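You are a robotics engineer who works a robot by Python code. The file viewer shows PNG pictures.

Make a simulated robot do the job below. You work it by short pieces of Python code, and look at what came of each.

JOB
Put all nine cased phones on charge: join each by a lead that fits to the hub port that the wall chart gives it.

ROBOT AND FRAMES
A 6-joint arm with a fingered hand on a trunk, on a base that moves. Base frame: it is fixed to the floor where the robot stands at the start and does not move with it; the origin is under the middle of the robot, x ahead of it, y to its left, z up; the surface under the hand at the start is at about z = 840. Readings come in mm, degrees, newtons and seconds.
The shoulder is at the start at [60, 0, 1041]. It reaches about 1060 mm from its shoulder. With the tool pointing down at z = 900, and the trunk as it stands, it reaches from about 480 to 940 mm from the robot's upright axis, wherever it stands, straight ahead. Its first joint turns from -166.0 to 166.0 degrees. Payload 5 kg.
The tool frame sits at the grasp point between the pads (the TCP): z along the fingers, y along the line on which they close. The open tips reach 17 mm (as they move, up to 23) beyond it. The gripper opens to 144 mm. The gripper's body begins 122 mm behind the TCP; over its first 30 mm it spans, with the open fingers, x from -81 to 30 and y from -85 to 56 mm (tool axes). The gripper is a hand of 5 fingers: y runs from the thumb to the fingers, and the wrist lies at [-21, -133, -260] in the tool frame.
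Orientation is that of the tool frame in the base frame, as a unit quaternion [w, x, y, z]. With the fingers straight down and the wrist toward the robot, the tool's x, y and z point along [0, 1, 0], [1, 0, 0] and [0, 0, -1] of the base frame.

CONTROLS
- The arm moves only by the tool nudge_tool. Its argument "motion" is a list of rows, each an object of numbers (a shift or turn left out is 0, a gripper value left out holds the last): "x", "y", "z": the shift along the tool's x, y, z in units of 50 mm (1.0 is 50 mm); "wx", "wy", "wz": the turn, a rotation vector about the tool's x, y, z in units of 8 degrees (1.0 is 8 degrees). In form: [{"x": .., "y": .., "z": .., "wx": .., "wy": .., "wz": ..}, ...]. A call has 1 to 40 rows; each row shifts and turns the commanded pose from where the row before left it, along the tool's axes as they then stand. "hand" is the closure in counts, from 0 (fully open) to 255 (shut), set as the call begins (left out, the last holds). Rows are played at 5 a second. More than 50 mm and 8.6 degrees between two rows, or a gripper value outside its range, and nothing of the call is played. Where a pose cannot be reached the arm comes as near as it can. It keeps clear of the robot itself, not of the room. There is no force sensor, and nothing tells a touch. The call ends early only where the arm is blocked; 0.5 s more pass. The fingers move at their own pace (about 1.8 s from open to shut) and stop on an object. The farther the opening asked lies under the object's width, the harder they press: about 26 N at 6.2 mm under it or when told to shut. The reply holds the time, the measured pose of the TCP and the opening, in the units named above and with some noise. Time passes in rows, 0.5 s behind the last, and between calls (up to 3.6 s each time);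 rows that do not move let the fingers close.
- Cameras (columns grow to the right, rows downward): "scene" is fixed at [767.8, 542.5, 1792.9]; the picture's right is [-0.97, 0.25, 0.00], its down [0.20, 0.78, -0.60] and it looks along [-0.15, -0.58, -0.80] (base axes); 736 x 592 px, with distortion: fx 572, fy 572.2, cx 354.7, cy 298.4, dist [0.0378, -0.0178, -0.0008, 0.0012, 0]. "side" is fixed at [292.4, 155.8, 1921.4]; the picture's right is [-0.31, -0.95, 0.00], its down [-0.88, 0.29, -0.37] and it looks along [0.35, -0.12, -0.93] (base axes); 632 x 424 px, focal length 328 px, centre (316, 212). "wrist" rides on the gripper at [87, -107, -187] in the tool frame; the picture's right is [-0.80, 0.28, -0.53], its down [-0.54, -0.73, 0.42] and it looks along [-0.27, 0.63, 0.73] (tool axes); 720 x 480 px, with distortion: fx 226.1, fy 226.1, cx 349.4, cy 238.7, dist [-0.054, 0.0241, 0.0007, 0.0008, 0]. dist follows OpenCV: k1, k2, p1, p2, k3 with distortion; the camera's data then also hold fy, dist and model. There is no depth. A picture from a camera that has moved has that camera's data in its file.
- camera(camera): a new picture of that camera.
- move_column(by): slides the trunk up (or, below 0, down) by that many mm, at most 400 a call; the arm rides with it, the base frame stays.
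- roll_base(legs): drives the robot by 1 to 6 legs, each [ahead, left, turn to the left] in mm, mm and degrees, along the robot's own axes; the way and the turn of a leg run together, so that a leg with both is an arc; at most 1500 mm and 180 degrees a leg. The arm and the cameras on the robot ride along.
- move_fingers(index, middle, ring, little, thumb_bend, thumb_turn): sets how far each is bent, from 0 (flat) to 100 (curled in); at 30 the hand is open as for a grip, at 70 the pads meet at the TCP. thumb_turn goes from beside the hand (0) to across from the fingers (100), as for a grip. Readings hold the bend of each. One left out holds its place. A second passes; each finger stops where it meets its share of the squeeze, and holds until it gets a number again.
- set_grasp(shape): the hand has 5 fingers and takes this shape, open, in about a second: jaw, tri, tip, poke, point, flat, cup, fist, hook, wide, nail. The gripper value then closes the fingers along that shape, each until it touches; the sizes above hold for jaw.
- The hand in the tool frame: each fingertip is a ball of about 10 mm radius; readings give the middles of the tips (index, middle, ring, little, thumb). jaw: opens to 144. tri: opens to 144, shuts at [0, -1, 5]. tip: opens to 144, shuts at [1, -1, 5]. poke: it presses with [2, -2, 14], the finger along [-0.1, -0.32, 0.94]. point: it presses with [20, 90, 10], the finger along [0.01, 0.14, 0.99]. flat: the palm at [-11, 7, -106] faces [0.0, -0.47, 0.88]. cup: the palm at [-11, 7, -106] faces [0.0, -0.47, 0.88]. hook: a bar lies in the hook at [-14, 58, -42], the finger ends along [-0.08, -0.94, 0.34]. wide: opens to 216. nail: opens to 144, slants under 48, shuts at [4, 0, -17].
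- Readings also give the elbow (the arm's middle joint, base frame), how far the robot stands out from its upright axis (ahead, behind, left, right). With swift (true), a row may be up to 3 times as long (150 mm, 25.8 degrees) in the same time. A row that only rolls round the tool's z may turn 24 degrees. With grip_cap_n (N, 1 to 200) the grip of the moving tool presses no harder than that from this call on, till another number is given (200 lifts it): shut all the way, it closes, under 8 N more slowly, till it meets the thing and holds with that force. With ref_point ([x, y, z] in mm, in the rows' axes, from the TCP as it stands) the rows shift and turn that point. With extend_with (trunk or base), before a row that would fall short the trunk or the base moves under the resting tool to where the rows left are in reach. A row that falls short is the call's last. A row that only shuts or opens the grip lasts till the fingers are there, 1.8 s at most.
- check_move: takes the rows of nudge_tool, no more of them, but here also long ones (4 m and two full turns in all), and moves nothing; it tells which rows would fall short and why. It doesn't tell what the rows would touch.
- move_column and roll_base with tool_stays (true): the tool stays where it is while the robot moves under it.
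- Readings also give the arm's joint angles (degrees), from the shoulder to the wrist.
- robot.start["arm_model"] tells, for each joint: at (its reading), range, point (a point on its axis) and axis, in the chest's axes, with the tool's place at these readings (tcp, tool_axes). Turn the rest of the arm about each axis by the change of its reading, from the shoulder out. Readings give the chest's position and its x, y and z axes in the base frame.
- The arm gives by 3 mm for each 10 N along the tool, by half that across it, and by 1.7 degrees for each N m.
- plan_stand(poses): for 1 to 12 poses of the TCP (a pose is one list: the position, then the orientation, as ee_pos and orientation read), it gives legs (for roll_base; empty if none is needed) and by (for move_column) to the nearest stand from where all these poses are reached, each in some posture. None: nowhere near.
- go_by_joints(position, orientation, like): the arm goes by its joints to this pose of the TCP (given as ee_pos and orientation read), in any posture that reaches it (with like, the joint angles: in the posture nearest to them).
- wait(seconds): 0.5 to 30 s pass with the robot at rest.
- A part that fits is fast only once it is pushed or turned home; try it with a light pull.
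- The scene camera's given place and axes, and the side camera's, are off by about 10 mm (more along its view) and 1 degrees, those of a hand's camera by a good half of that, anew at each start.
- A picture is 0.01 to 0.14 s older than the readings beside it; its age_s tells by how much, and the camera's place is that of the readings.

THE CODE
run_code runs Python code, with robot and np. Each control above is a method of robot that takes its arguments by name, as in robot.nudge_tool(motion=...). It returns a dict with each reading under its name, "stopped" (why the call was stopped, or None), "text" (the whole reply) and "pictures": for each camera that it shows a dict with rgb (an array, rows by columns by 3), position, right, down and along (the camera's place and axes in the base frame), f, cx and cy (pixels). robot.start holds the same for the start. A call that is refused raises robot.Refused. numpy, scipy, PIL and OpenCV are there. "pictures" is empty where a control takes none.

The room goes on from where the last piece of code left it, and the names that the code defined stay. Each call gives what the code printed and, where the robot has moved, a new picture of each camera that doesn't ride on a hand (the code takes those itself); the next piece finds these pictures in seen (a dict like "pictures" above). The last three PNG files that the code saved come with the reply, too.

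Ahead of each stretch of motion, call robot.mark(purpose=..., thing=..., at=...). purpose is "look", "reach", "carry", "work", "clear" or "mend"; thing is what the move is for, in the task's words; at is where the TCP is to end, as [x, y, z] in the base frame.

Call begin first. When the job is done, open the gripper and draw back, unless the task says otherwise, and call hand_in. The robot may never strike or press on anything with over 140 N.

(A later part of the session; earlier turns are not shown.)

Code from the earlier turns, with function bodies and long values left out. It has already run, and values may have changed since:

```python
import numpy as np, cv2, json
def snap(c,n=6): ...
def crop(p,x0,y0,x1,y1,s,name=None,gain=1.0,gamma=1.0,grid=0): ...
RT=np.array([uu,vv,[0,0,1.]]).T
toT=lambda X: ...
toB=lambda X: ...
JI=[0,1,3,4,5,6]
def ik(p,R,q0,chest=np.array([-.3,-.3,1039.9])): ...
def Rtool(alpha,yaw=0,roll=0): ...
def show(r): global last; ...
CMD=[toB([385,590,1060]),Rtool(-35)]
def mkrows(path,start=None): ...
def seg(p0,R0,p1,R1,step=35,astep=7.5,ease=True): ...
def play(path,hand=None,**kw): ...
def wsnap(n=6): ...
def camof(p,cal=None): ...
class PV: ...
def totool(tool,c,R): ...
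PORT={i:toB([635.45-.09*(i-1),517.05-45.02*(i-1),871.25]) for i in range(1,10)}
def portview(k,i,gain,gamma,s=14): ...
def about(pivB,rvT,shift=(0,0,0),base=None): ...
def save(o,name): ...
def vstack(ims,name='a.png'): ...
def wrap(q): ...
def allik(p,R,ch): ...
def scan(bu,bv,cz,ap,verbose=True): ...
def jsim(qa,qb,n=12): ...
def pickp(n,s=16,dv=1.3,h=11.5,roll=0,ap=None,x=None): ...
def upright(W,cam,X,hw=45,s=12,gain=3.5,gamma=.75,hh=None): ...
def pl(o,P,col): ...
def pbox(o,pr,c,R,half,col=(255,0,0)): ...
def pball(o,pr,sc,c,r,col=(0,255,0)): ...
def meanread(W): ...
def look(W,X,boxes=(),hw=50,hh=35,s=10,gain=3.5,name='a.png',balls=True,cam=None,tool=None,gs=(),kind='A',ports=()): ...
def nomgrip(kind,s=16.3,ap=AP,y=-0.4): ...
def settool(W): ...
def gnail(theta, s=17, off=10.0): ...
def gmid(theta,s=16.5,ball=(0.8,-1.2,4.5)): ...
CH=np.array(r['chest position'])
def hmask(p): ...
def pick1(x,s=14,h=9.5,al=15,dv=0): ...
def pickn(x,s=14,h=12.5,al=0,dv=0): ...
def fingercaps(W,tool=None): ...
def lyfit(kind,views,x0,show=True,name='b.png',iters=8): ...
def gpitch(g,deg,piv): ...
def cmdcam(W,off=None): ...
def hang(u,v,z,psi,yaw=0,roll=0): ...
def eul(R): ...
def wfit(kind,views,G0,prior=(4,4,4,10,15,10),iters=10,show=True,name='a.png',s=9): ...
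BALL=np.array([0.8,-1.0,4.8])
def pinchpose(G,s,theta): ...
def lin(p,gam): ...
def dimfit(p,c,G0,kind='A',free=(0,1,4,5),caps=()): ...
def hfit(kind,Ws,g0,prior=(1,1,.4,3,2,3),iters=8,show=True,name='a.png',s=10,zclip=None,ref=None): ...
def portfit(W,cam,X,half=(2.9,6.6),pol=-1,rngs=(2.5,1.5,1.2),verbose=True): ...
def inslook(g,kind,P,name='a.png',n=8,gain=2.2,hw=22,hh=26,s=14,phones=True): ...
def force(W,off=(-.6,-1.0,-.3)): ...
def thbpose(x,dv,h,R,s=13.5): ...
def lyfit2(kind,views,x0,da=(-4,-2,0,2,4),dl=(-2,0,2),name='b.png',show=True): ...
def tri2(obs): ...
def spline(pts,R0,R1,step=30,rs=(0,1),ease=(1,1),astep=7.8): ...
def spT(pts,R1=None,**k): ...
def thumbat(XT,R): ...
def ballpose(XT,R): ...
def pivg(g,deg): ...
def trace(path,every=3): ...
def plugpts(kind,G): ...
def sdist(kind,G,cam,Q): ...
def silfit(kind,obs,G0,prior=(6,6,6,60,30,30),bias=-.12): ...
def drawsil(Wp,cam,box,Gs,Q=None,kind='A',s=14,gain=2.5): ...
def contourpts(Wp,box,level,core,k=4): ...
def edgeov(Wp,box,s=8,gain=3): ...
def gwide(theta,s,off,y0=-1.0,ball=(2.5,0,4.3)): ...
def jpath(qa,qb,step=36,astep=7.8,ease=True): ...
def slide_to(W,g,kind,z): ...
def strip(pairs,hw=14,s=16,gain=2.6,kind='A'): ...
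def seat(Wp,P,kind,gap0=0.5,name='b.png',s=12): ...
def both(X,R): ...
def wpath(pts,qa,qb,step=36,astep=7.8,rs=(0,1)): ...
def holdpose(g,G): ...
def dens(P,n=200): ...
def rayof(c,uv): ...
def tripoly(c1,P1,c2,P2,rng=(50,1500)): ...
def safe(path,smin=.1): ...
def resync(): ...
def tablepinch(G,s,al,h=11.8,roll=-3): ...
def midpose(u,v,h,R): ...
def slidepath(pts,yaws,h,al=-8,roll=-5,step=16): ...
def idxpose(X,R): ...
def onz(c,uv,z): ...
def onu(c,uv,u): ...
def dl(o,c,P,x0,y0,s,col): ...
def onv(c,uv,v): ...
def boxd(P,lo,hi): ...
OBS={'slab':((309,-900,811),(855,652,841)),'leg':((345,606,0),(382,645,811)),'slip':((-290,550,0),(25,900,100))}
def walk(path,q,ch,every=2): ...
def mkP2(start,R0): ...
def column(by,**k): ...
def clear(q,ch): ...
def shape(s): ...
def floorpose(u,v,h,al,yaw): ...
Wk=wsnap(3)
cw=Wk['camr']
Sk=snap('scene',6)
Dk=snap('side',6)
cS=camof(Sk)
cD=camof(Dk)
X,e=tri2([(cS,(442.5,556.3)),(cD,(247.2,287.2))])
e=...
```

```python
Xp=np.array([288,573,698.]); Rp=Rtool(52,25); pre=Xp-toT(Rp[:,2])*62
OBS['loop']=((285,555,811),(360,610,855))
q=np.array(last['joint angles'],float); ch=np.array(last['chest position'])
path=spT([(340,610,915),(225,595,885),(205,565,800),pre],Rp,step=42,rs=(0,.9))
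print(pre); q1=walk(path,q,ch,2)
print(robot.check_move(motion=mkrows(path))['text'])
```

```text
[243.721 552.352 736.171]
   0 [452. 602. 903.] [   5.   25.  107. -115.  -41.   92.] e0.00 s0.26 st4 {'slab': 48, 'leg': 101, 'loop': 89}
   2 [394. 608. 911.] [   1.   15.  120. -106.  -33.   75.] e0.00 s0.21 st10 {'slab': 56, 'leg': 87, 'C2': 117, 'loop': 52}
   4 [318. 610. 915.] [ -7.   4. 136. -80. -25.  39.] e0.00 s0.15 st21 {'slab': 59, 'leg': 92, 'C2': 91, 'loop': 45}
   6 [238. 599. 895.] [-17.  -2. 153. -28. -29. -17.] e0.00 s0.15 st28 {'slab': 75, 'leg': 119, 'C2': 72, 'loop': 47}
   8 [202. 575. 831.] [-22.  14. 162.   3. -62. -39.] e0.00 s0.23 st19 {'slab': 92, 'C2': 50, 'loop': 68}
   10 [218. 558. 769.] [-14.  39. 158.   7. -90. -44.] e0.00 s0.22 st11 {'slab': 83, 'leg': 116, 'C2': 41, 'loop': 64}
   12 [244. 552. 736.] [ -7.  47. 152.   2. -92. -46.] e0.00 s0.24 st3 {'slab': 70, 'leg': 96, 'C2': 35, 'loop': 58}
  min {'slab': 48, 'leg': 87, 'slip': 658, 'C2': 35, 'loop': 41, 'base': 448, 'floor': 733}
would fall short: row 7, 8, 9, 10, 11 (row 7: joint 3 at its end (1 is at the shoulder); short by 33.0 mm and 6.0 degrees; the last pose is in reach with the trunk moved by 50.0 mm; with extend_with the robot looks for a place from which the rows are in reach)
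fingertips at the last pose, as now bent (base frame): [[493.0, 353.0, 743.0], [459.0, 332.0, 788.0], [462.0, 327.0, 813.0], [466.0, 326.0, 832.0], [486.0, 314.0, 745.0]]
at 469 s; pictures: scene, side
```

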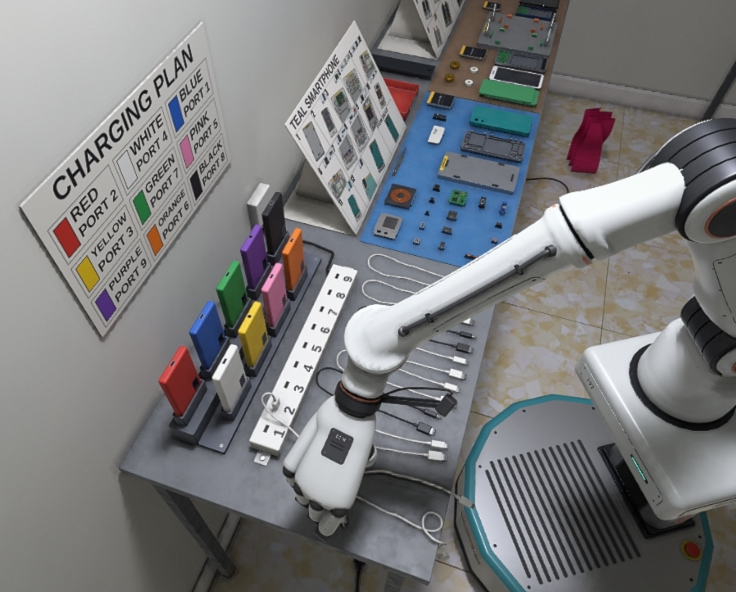

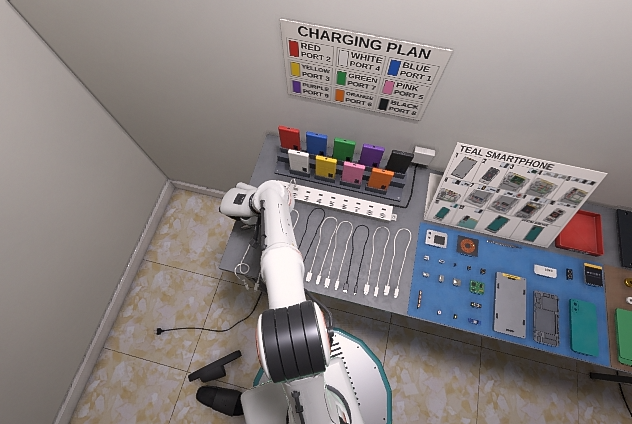

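```python
print(last['trunk travel left (down, up)'])
Rp=Rtool(47,25); pre=Xp-toT(Rp[:,2])*55
for dz in (0,70):
    p0=CMD[0]+[0,0,dz]
    for via,rs in [([(350,640,915),(235,675,870),(215,640,770)],(0.1,1))]:
        path=spline([p0]+[toB(v) for v in via]+[toB(pre)],CMD[1],Rp,step=42,rs=rs)
        print(dz); q1=walk(path,q,ch+[0,0,dz],1)
```

```text
[-510.0, 80.0]
0
   0 [454. 605. 903.] [   5.   26.  105. -116.  -43.   96.] e0.00 s0.27 st2 {'slab': 48, 'leg': 102, 'loop': 91}
   1 [431. 612. 908.] [   3.   23.  108. -116.  -41.   96.] e0.00 s0.26 st3 {'slab': 52, 'leg': 94, 'loop': 74}
   2 [404. 621. 912.] [   1.   20.  113. -115.  -37.   92.] e0.00 s0.24 st5 {'slab': 57, 'leg': 89, 'loop': 58}
   3 [373. 632. 915.] [  -3.   16.  118. -111.  -33.   86.] e0.00 s0.21 st6 {'slab': 59, 'leg': 89, 'loop': 51}
   4 [338. 644. 914.] [  -7.   12.  124. -105.  -27.   76.] e0.00 s0.17 st10 {'slab': 59, 'leg': 89, 'C2': 115, 'loop': 54}
   5 [302. 657. 909.] [-13.   9. 129. -93. -22.  60.] e0.00 s0.13 st16 {'slab': 54, 'leg': 92, 'C2': 118, 'loop': 57}
   6 [266. 669. 896.] [-18.   8. 135. -67. -18.  31.] e0.00 s0.10 st29 {'slab': 57, 'leg': 101, 'C2': 116, 'loop': 56}
   7 [235. 675. 871.] [-24.  10. 139. -31. -21.  -5.] e0.00 s0.13 st36 {'slab': 68, 'leg': 110, 'C2': 107, 'loop': 57}
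   8 [218. 671. 835.] [-27.  15. 143. -10. -32. -24.] e0.00 s0.19 st21 {'slab': 78, 'leg': 113, 'C2': 92, 'loop': 60}
   9 [212. 659. 799.] [-27.  22. 145.  -1. -45. -31.] e0.00 s0.26 st13 {'slab': 83, 'leg': 115, 'C2': 77, 'loop': 63}
   10 [215. 639. 769.] [-25.  29. 147.   3. -57. -34.] e0.00 s0.28 st13 {'slab': 85, 'leg': 111, 'C2': 61, 'loop': 62}
   11 [224. 614. 751.] [-21.  34. 149.   2. -67. -37.] e0.00 s0.28 st10 {'slab': 80, 'leg': 102, 'C2': 42, 'loop': 57}
   12 [235. 590. 743.] [-15.  38. 150.  -0. -74. -40.] e0.00 s0.27 st7 {'slab': 72, 'leg': 92, 'C2': 30, 'loop': 54}
   13 [245. 570. 738.] [-10.  40. 151.  -3. -78. -43.] e0.00 s0.27 st5 {'slab': 64, 'leg': 88, 'C2': 26, 'loop': 47}
   14 [252. 556. 736.] [ -5.  42. 151.  -6. -80. -45.] e0.00 s0.26 st4 {'slab': 59, 'leg': 87, 'C2': 24, 'loop': 42}
  min {'slab': 48, 'leg': 87, 'slip': 660, 'C2': 24, 'loop': 42, 'base': 450, 'floor': 734}
70
   0 [455. 605. 962.] [   5.   27.  105. -115.  -42.   94.] e0.00 s0.26 st2 {'slab': 106}
   1 [434. 611. 950.] [   4.   26.  108. -113.  -39.   91.] e0.00 s0.25 st3 {'slab': 95, 'loop': 106}
   2 [409. 620. 937.] [   1.   25.  113. -108.  -35.   82.] e0.00 s0.22 st8 {'slab': 82, 'leg': 115, 'loop': 82}
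   3 [379. 630. 925.] [ -2.  23. 119. -98. -30.  69.] e0.00 s0.18 st13 {'slab': 69, 'leg': 99, 'loop': 60}
   4 [346. 641. 914.] [ -6.  21. 124. -84. -26.  52.] e0.00 s0.15 st18 {'slab': 58, 'leg': 88, 'C2': 115, 'loop': 52}
   5 [310. 655. 905.] [-11.  20. 130. -63. -24.  29.] e0.00 s0.14 st22 {'slab': 50, 'leg': 86, 'C2': 113, 'loop': 53}
   6 [272. 667. 895.] [-18.  19. 134. -38. -25.   4.] e0.00 s0.15 st25 {'slab': 52, 'leg': 96, 'C2': 114, 'loop': 53}
   7 [238. 675. 873.] [-24.  22. 138. -16. -32. -16.] e0.00 s0.20 st23 {'slab': 67, 'leg': 110, 'C2': 108, 'loop': 56}
   8 [219. 672. 838.] [-27.  28. 140.  -2. -44. -26.] e0.00 s0.26 st14 {'slab': 78, 'leg': 114, 'C2': 93, 'loop': 60}
   9 [212. 660. 802.] [-28.  36. 141.   5. -57. -30.] e0.00 s0.30 st13 {'slab': 83, 'leg': 115, 'C2': 78, 'loop': 63}
   10 [215. 641. 771.] [-26.  44. 142.   8. -68. -33.] e0.00 s0.30 st12 {'slab': 85, 'leg': 112, 'C2': 62, 'loop': 62}
   11 [224. 616. 752.] [-21.  50. 142.   7. -78. -36.] e0.00 s0.29 st9 {'slab': 81, 'leg': 103, 'C2': 43, 'loop': 57}
   12 [235. 591. 742.] [-15.  54. 143.   5. -84. -40.] e0.00 s0.28 st6 {'slab': 72, 'leg': 93, 'C2': 31, 'loop': 54}
   13 [244. 571. 738.] [-10.  56. 143.   1. -87. -43.] e0.00 s0.27 st6 {'slab': 65, 'leg': 88, 'C2': 26, 'loop': 47}
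   14 [252. 556. 736.] [ -5.  58. 143.  -2. -89. -46.] e0.00 s0.27 st4 {'slab': 59, 'leg': 87, 'C2': 24, 'loop': 42}
  min {'slab': 50, 'leg': 86, 'slip': 660, 'C2': 24, 'loop': 42, 'base': 450, 'floor': 734}
at 469 s; pictures: none, as the robot has not moved
```

```python
robot.mark(purpose='reach',thing='lead 1, its hub plug',at=list(toB(Xp)))
column(70); shape('tip'); CH_old=CH.copy(); CH=np.array(last['chest position'],float); print(CH_old,CH)
path=spT([(350,640,918),(235,675,872),(215,640,770),pre],Rp,step=38,rs=(.1,1))
r=play(safe(path),hand=200)
Wk=wsnap(6); tl=settool(Wk); cw=Wk['camr']; Sk=snap('scene',4); cS=camof(Sk)
save(crop(Wk,200,120,520,380,4.5,gain=3,gamma=.85,grid=20),'a.png')
```

```text
t 470.0 T [469.284 599.863 969.2  ] alpha 2.2 y [ 0.134  0.991 -0.001] w 17.3 stop None q [6.6, 27.0, 0.0, 103.1, -116.6, -43.7, 95.7] chest [51.3, 204.1, 1167.6]
   meas-cmd [-0.716 -0.137 -0.8  ] chest dz 68.09999999999991
t 470.9 T [469.423 599.833 969.6  ] alpha 2.2 y [ 0.134  0.991 -0.001] w 137.2 stop None q [6.6, 27.0, 0.0, 103.1, -116.6, -43.7, 95.7] chest [51.3, 204.1, 1167.7]
[  51.5  202.4 1100.5] [  51.3  204.1 1167.7]
   rows 17 jstep 23 smin 0.14 [ -28.   19.  105. -116.  -89.  -46.] [  6.  57. 143.   8. -23.  94.] cam z 799
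t 475.0 T [250.266 554.22  735.7  ] alpha 44.1 y [-0.423  0.906  0.005] w 30.6 stop None q [-5.4, 57.6, 0.0, 143.3, -1.4, -89.8, -45.5] chest [50.9, 203.9, 1168.8]
   n 17 cmd [251.544 556.    735.51 ] meas-cmd [-1.278 -1.78   0.19 ] rot [0.267 0.13  0.016] tips [-0.5, 25.2, 5.3] [1.3, -26.6, 5.4]
at 475 s; pictures: scene, side, a.png
```

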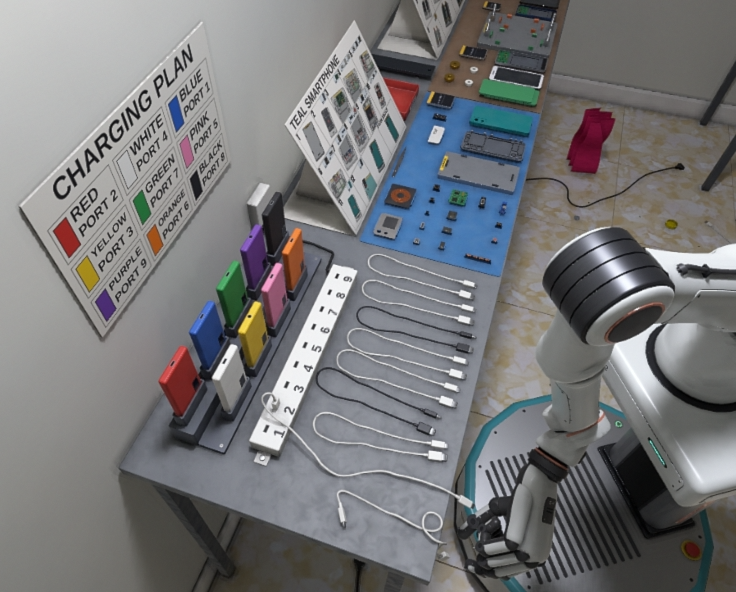

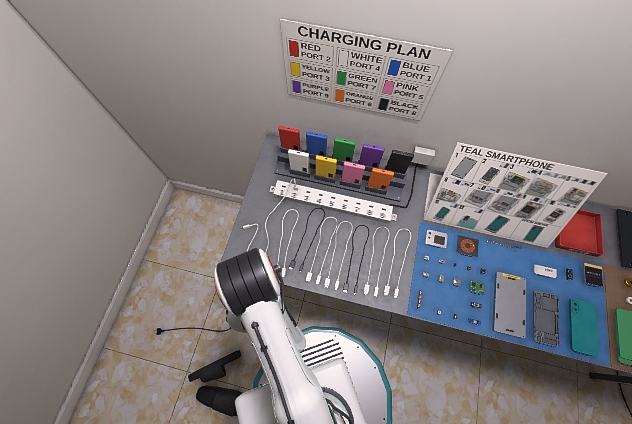

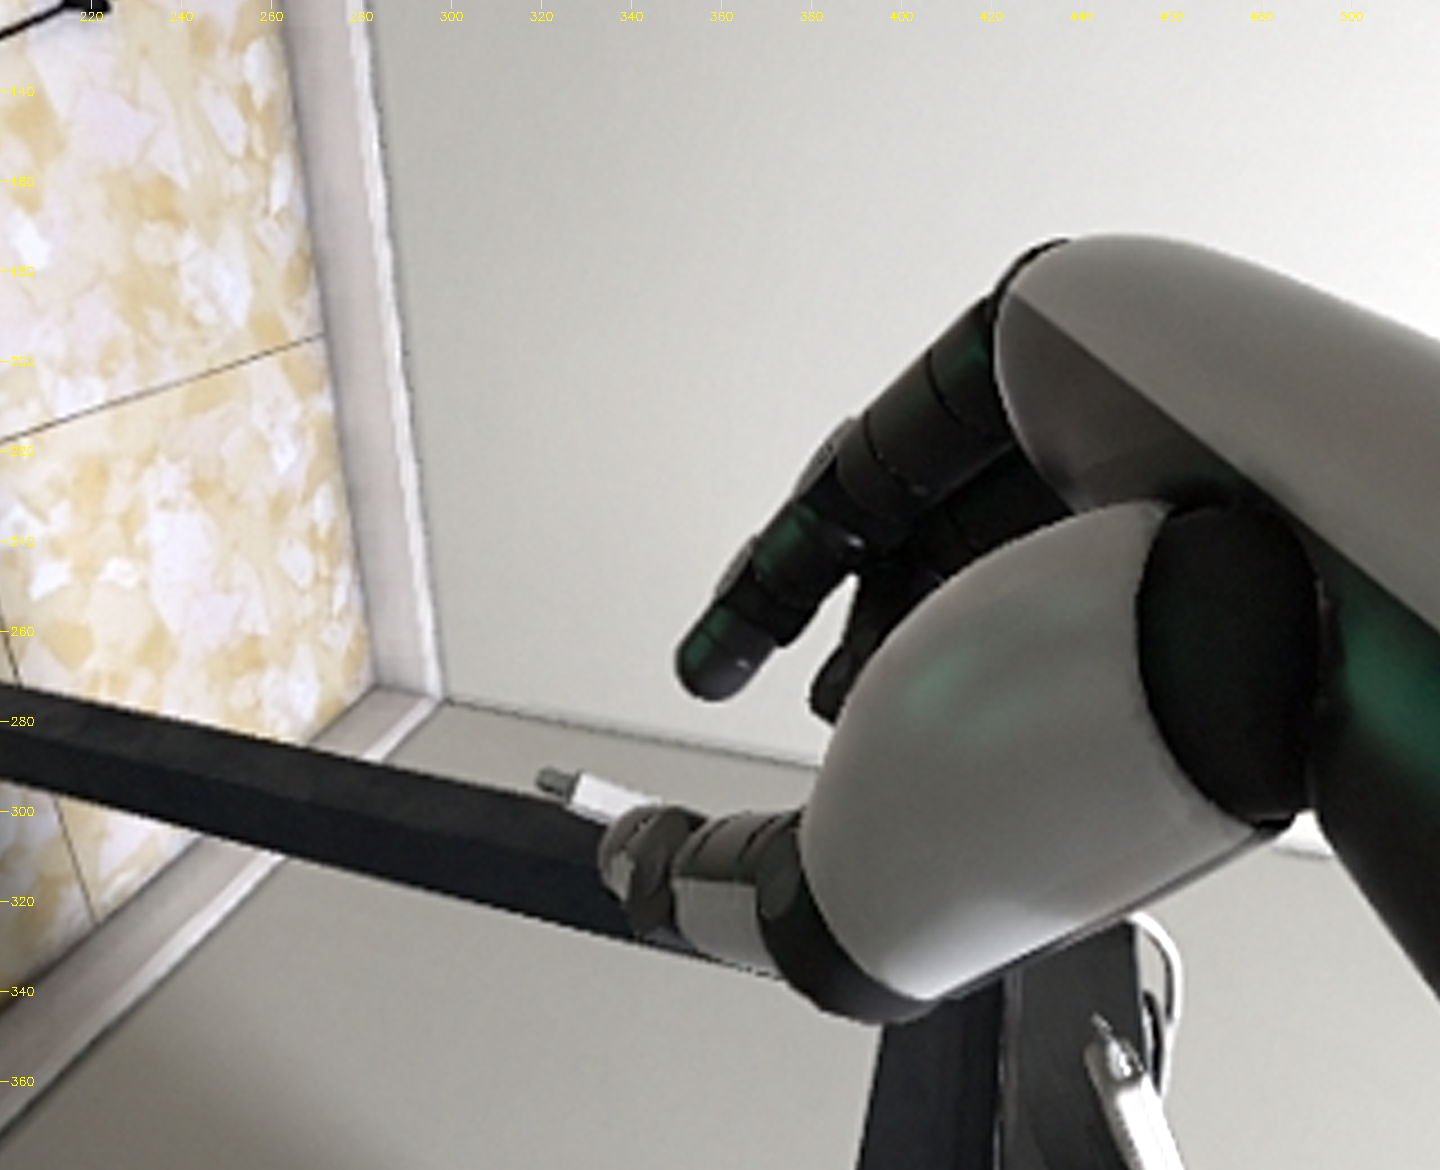

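```python
Sk=snap('scene',10); cS=camof(Sk)
X,e=tri2([(cw,(336.5,297.5)),(cS,(442.5,556.3))]); print(X,e)
res_=[]
for az in (0,29,50):
    R0=hang(0,0,0,84,az+90,0)[1]
    res_.append(wfit('A',[(Wk,cw),(Sk,cS)],(toB(X),R0),prior=(6,6,6,30,20,20),iters=14,show=(az==29),s=12))
    print('   axis',toT(res_[-1][1][:,0]).round(2),'wide',toT(res_[-1][1][:,1]).round(2))
```

```text
[287.998 574.457 704.78 ] [array([ 0., -0.]), array([-0., -0.])]
wfit A c [288.668 576.47  702.717] psi,yaw,roll [  84.02  -150.069 -103.097] cost 4.16 sd [0.072 0.05  0.045 0.263 0.141 0.236]
   axis [-0.09 -0.05  0.99] wide [-0.95 -0.29 -0.1 ]
wfit A c [288.011 575.659 703.706] psi,yaw,roll [ 87.056 166.824 -57.942] cost 4.04 sd [0.093 0.098 0.056 0.443 0.244 0.427]
   axis [-0.05  0.01  1.  ] wide [-0.95 -0.32 -0.04]
wfit A c [289.856 575.769 706.466] psi,yaw,roll [ 83.305 175.339 -37.968] cost 4.39 sd [0.077 0.091 0.031 0.172 0.107 0.29 ]
   axis [-0.12  0.01  0.99] wide [-0.67 -0.74 -0.07]
at 475 s; pictures: a.png
```

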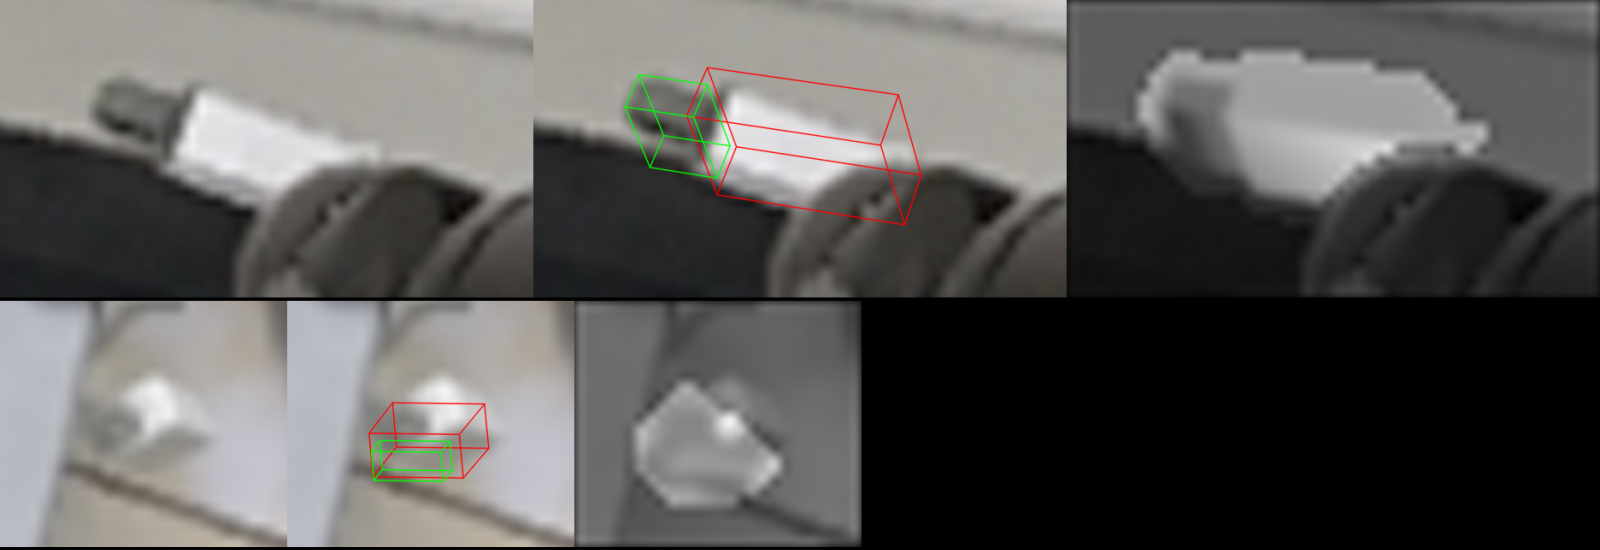

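```python
def frame(axis,az):
    ex=np.array(axis,float); ex/=np.linalg.norm(ex); w=np.array([np.cos(np.radians(az)),np.sin(np.radians(az)),0]); ey=w-ex*(w@ex); ey/=np.linalg.norm(ey)
    return RT@np.array([ex,ey,np.cross(ex,ey)]).T
GA=wfit('A',[(Wk,cw),(Sk,cS)],(toB([287.5,574.3,705]),frame((.12,-.04,1),50)),prior=(3,3,3,4,4,4),iters=8,s=12)
print('axis',toT(GA[1][:,0]).round(2),'wide',toT(GA[1][:,1]).round(2))
q=np.array(last['joint angles'],float)
for nm,az in [('flank',50),('flank',58),('broad',140),('broad',128)]:
    for th in (45,52,60):
        p,R=pinchpose((toB([287.5,574.3,705]),frame((.1,-.04,1),az)),16.5,th)
        qq=q
        for pp,RR in seg(CMD[0],CMD[1],p,R): qq,e,s=ik(pp,RR,qq,CH)
        print(nm,az,th,qq[JI].round(),'s%.2f'%s,{k:int(v) for k,v in clear(qq,CH).items() if v<80})
```

```text
wfit A c [288.47  574.004 707.454] psi,yaw,roll [ 82.975 -44.27    4.147] cost 3.81 sd [0.057 0.065 0.035 0.143 0.177 0.171]
axis [ 0.09 -0.09  0.99] wide [0.64 0.76 0.01]
flank 50 45 [-39.  54. 124.  80. -58. -42.] s0.31 {'slab': -9, 'leg': 1, 'C2': 43, 'loop': -9}
flank 50 52 [-43.  58. 120.  89. -64. -46.] s0.34 {'slab': -9, 'leg': 11, 'C2': 55, 'loop': -5}
flank 50 60 [-46.  63. 116.  98. -71. -50.] s0.38 {'slab': -6, 'leg': 21, 'C2': 67, 'loop': 2}
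flank 58 45 [-37.  54. 128.  68. -61. -36.] s0.33 {'slab': -10, 'leg': 7, 'C2': 35, 'loop': -9}
flank 58 52 [-42.  58. 125.  77. -67. -40.] s0.35 {'slab': -10, 'leg': 17, 'C2': 47, 'loop': -4}
flank 58 60 [-46.  62. 121.  87. -74. -43.] s0.38 {'slab': -1, 'leg': 28, 'C2': 61, 'loop': 2}
broad 140 45 [ 12.  59. 124. -58. -70. -37.] s0.36 {'slab': -21, 'leg': 48, 'C2': -28, 'loop': 9}
broad 140 52 [ 14.  63. 125. -52. -77. -45.] s0.37 {'slab': -19, 'leg': 48, 'C2': -30, 'loop': 17}
broad 140 60 [ 16.  68. 124. -47. -86. -52.] s0.39 {'slab': -15, 'leg': 49, 'C2': -12, 'loop': 26}
broad 128 45 [  8.  58. 130. -39. -73. -40.] s0.34 {'slab': 5, 'leg': 48, 'C2': -26, 'loop': 3}
broad 128 52 [  9.  63. 131. -32. -82. -47.] s0.34 {'slab': 15, 'leg': 48, 'C2': -17, 'loop': 13}
broad 128 60 [ 10.  68. 130. -25. -93. -52.] s0.32 {'slab': 31, 'leg': 49, 'C2': -2, 'loop': 23}
at 475 s; pictures: a.png
```

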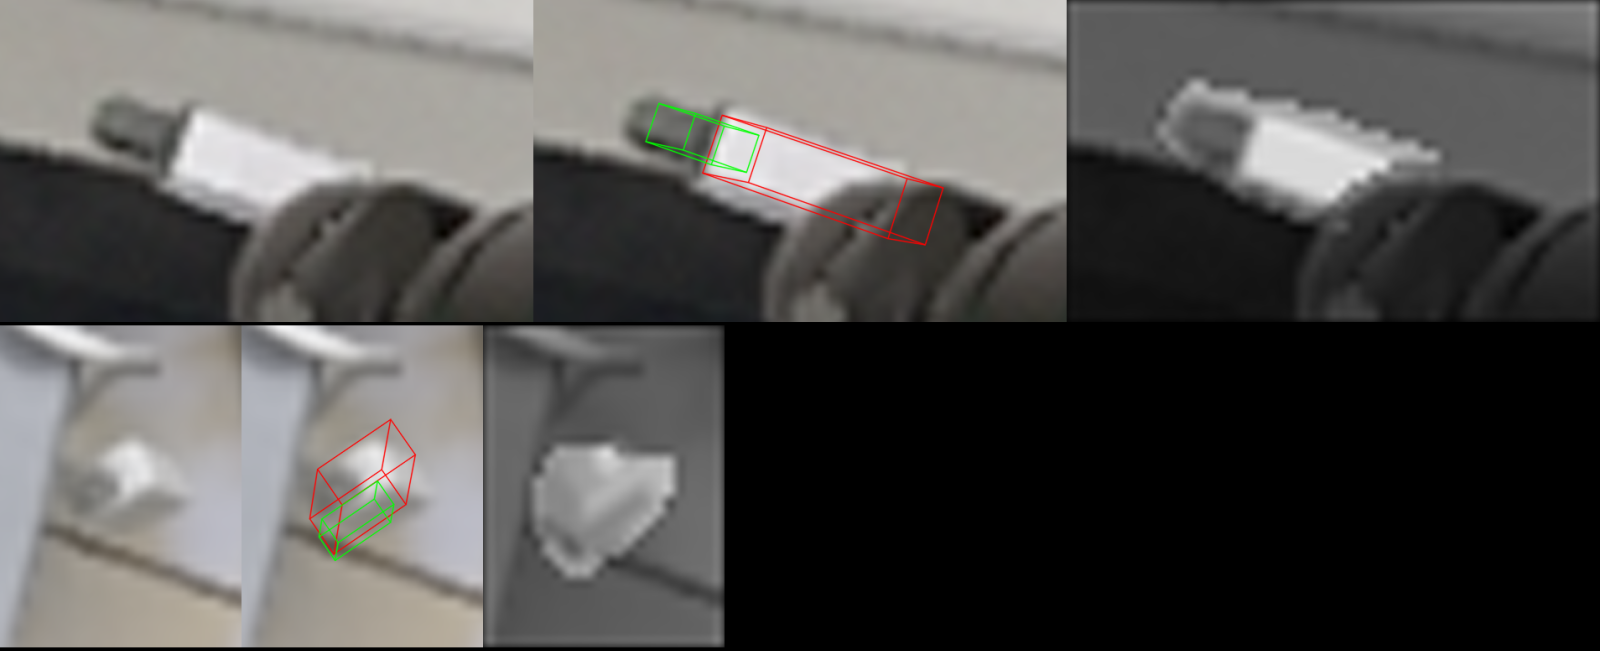

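```python
W_a=Wk
G_=(toB([288,574.5,704]),frame((.1,-.05,1),128)); p,R=pinchpose(G_,15.5,56)
p1=p-R[:,2]*24
path=spline([CMD[0],p-R[:,2]*40,p1],CMD[1],R,step=12,rs=(0,.8))
walk(path,last['joint angles'],CH,0)
r=play(safe(path),hand=200)
Wk=wsnap(8); tl=settool(Wk); cw=Wk['camr']; print(toT(tl[0]-CMD[0]))
G1=(G_[0],frame((.1,-.05,1),38))
GA=wfit('A',[(Wk,cw),(W_a,W_a['camr'])],G1,prior=(3,3,3,4,4,4),iters=8,s=12)
print('axis',toT(GA[1][:,0]).round(2),'wide',toT(GA[1][:,1]).round(2))
look(Wk,G_[0],hw=45,hh=35,s=10,gain=3,gs=[totool(tl,*G1)],tool=tl,name='b.png');
```

```text
min {'slab': 37, 'leg': 67, 'slip': 658, 'C2': 6, 'loop': 32, 'base': 428, 'floor': 722}
   rows 4 jstep 12 smin 0.27 [ -0.  59. 134. -29. -90. -52.] [ 11.  65. 142.  -9. -90. -48.] cam z 757
t 476.0 T [270.872 559.923 725.6  ] alpha 45.2 y [-0.605  0.789  0.105] w 30.6 stop None q [10.7, 64.7, 0.0, 133.9, -28.5, -90.2, -51.1] chest [51.1, 203.6, 1168.8]
   n 4 cmd [272.064 560.872 725.366] meas-cmd [-1.192 -0.949  0.234] rot [ 0.283  0.113 -0.266] tips [-0.5, 25.2, 5.3] [1.3, -26.6, 5.4]
[-1.769 -1.144 -0.007]
wfit A c [286.529 571.302 706.263] psi,yaw,roll [ 68.111  23.407 -71.701] cost 3.04 sd [0.039 0.092 0.042 0.153 0.147 0.193]
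axis [0.34 0.15 0.93] wide [ 0.68  0.64 -0.35]
at 476 s; pictures: scene, side, a.png, b.png
```

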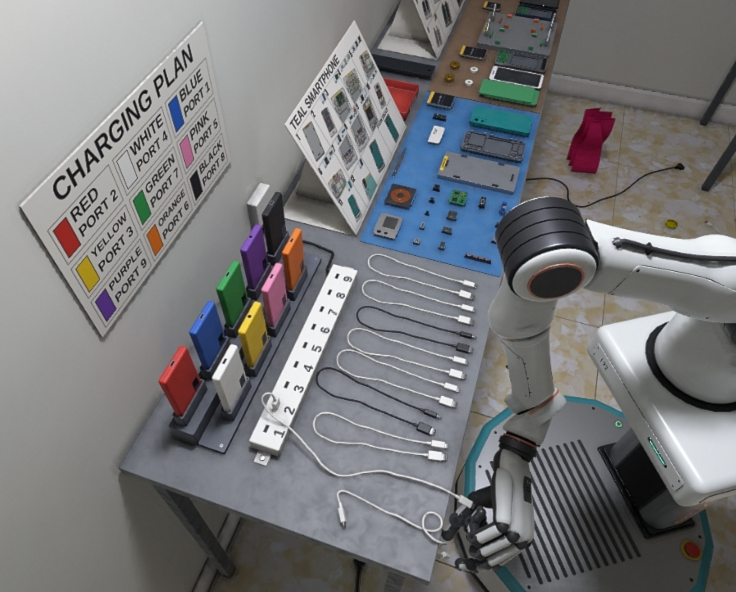

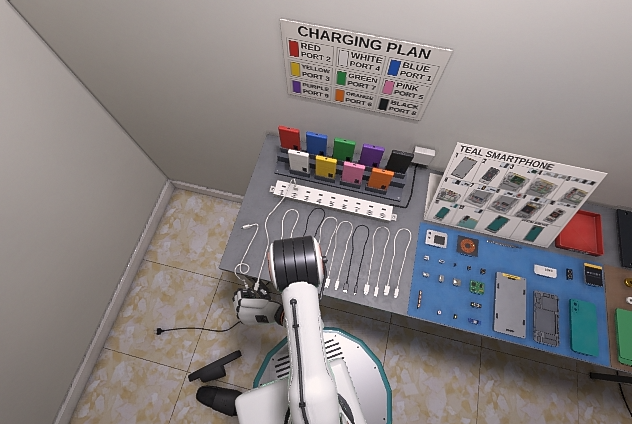

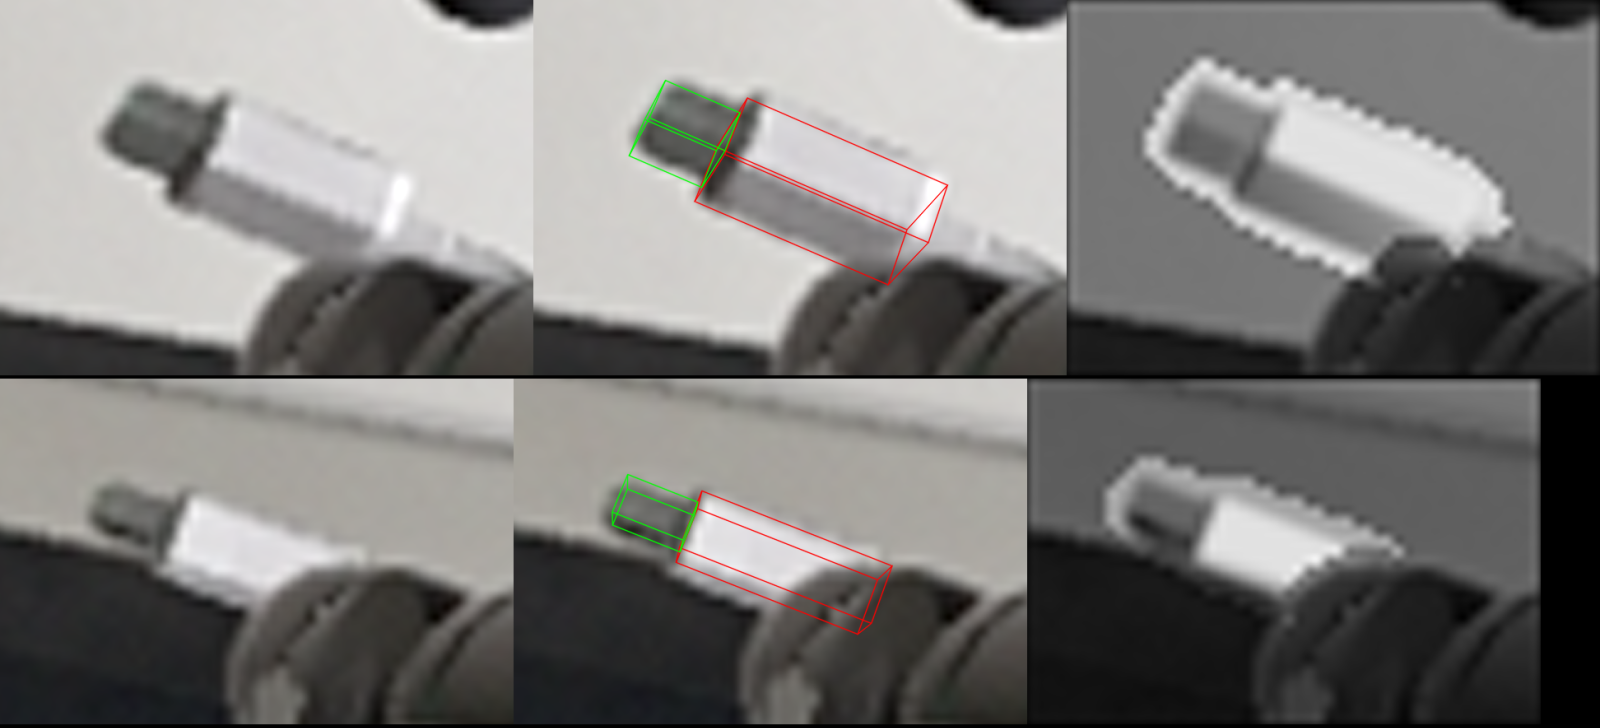

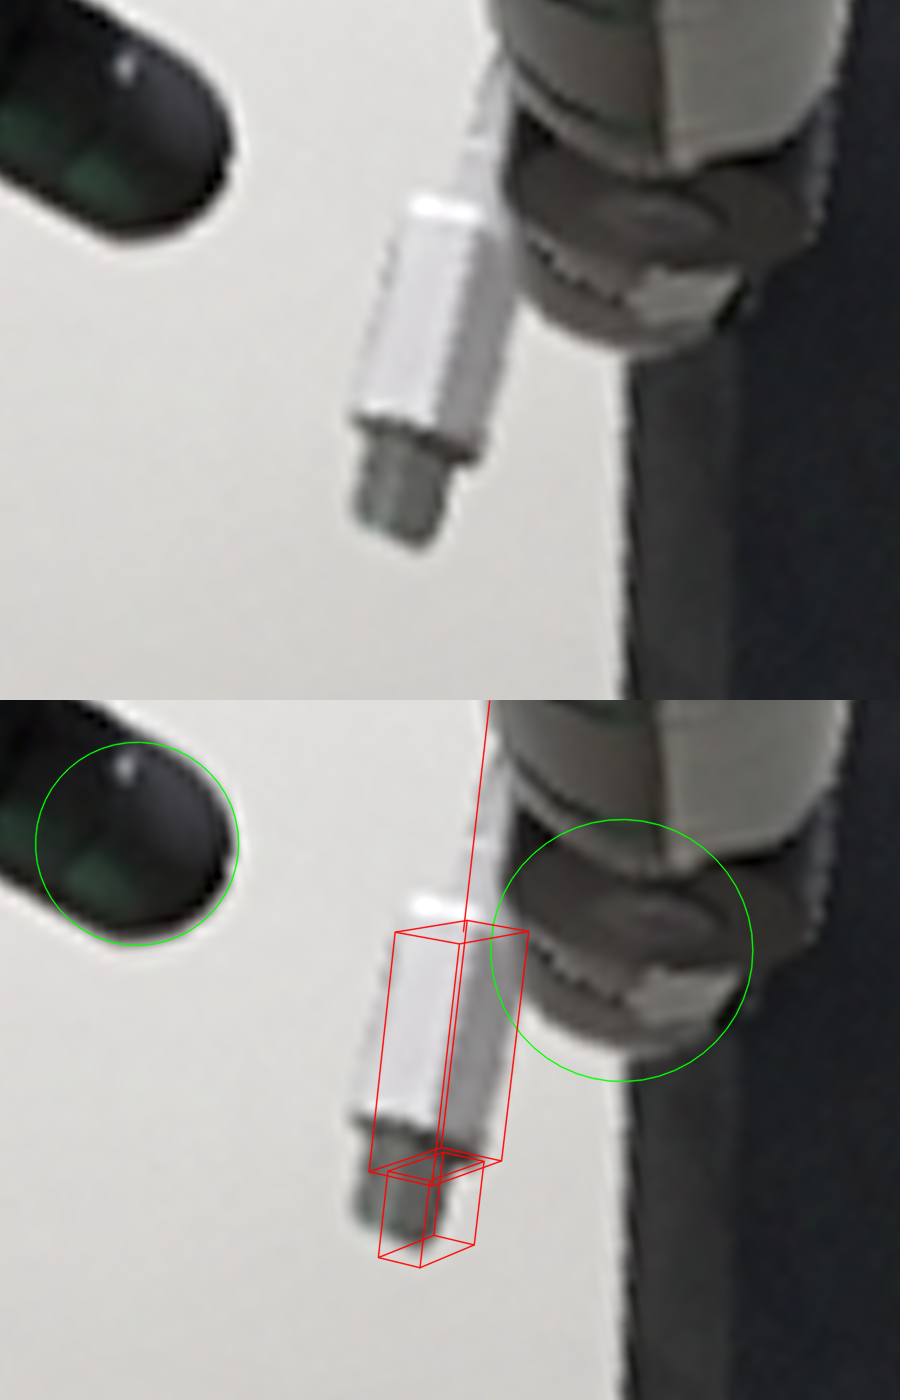

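```python
Sk2=snap('scene',10)
for ax in [(.4,.2,.9),(.45,.3,.85)]:
    GA=wfit('A',[(Wk,cw),(W_a,W_a['camr']),(Sk2,cS)],(toB([287,572,706]),frame(ax,42)),prior=(4,4,4,15,15,15),iters=12,s=12)
    print('axis',toT(GA[1][:,0]).round(2),'wide',toT(GA[1][:,1]).round(2),'thick',toT(GA[1][:,2]).round(2))
```

```text
wfit A c [285.819 569.533 707.083] psi,yaw,roll [ 62.969  28.354 -75.916] cost 3.03 sd [0.024 0.057 0.024 0.132 0.111 0.161]
axis [0.4  0.22 0.89] wide [ 0.64  0.62 -0.44] thick [-0.65  0.75  0.11]
wfit A c [286.621 571.984 705.45 ] psi,yaw,roll [ 57.066  36.302 -83.153] cost 3.12 sd [0.037 0.048 0.02  0.137 0.09  0.179]
axis [0.44 0.32 0.84] wide [ 0.6   0.59 -0.54] thick [-0.67  0.74  0.06]
at 476 s; pictures: a.png
```

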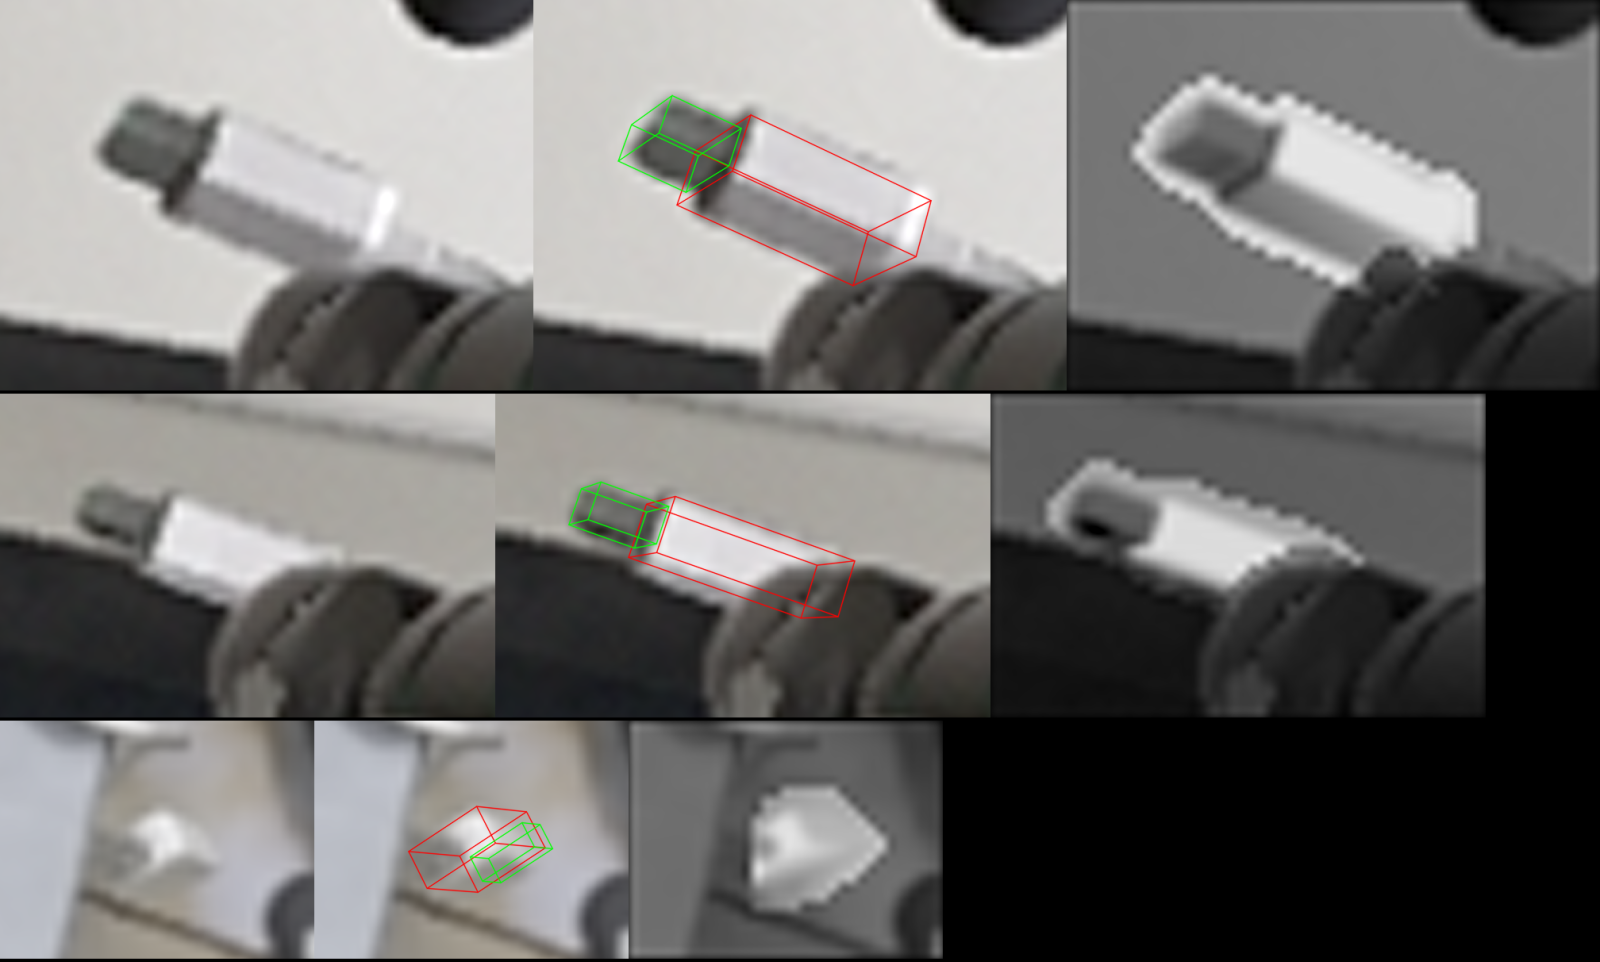

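```python
def frame2(axis,wide):
    ex=np.array(axis,float); ex/=np.linalg.norm(ex); w=np.array(wide,float); ey=w-ex*(w@ex); ey/=np.linalg.norm(ey)
    return RT@np.array([ex,ey,np.cross(ex,ey)]).T
G_=(toB([286.7,572,706.2]),frame2((.36,.17,.92),(-.62,.77,.1)))
off=tl[0]-CMD[0]; print(toT(off))
for th in (60,66,72):
    g=gmid(th,15.5,BALL); R=G_[1]@g[1].T; p=G_[0]-R@g[0]-off
    print(th,toT(p),both(toT(PORT[1])+[0,0,22],Rtool(th,-90))); walk(seg(CMD[0],CMD[1],p,R,8),last['joint angles'],CH,0)
```

```text
[-1.769 -1.144 -0.007]
60 [287.605 572.75  713.801] [ -11   75   47 -219  -96  259] s0.21 | [-11  75  47 -97  96  20] s0.20
  min {'slab': -2, 'leg': 47, 'slip': 653, 'C2': -23, 'loop': -3, 'base': 437, 'floor': 716}
66 [287.248 572.496 713.542] [ -12   81   39 -219 -103  257] s0.17 | [ -12   81   39 -103  103   13] s0.16
  min {'slab': 2, 'leg': 48, 'slip': 653, 'C2': -27, 'loop': 4, 'base': 433, 'floor': 714}
72 [286.911 572.265 713.238] [ -12   88   28 -219 -109  253] s0.11 | [ -12   88   28 -109  109    3] s0.10
  min {'slab': 11, 'leg': 48, 'slip': 652, 'C2': -19, 'loop': 12, 'base': 428, 'floor': 711}
at 476 s; pictures: none, as the robot has not moved
```

```python
G_=(toB([286.7,572,706.2]),frame2((.36,.17,.92),(-.57,.81,.07)))
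g=gmid(66,15.5,BALL); R=G_[1]@g[1].T; p=G_[0]-R@g[0]-off
path=seg(CMD[0],CMD[1],p,R,7); walk(path,last['joint angles'],CH,0)
r=play(safe(path),hand=204)
Wq=wsnap(4); tq=settool(Wq)
r=play([(p,R)]*2,hand=255,grip_cap_n=16)
Wk=wsnap(8); tl=settool(Wk)
vstack([look(Wq,G_[0],hw=32,hh=35,s=10,gain=3,gs=[totool(tq,*G_)],tool=tq,name=None),look(Wk,G_[0],hw=32,hh=35,s=10,gain=3,tool=tl,name=None)])
```

```text
min {'slab': 15, 'leg': 48, 'slip': 653, 'C2': -23, 'loop': 4, 'base': 432, 'floor': 715}
   rows 5 jstep 4 smin 0.32 [  6.  59. 132. -33. -88. -50.] [ 10.  64. 134. -29. -75. -43.] cam z 760
t 477.4 T [286.492 572.048 714.8  ] alpha 35.9 y [-0.57   0.818  0.077] w 29.6 stop None q [6.2, 58.8, 0.0, 131.8, -32.0, -75.0, -42.9] chest [51.1, 203.6, 1168.8]
   n 5 cmd [287.126 572.768 713.539] meas-cmd [-0.634 -0.72   1.261] rot [ 0.199  0.042 -0.202] tips [0.8, 23.7, 3.9] [0.0, -26.5, 4.9]
t 478.9 T [286.24  571.885 715.   ] alpha 36.1 y [-0.571  0.818  0.074] w 2.1 stop None q [6.2, 58.8, 0.0, 131.8, -32.0, -75.2, -42.9] chest [51.1, 203.5, 1168.8]
   n 2 cmd [287.126 572.768 713.539] meas-cmd [-0.886 -0.882  1.461] rot [ 0.162 -0.165 -0.142] tips [2.1, 12.0, 6.2] [-0.1, -12.6, 3.8]
at 479 s; pictures: scene, side, a.png
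```

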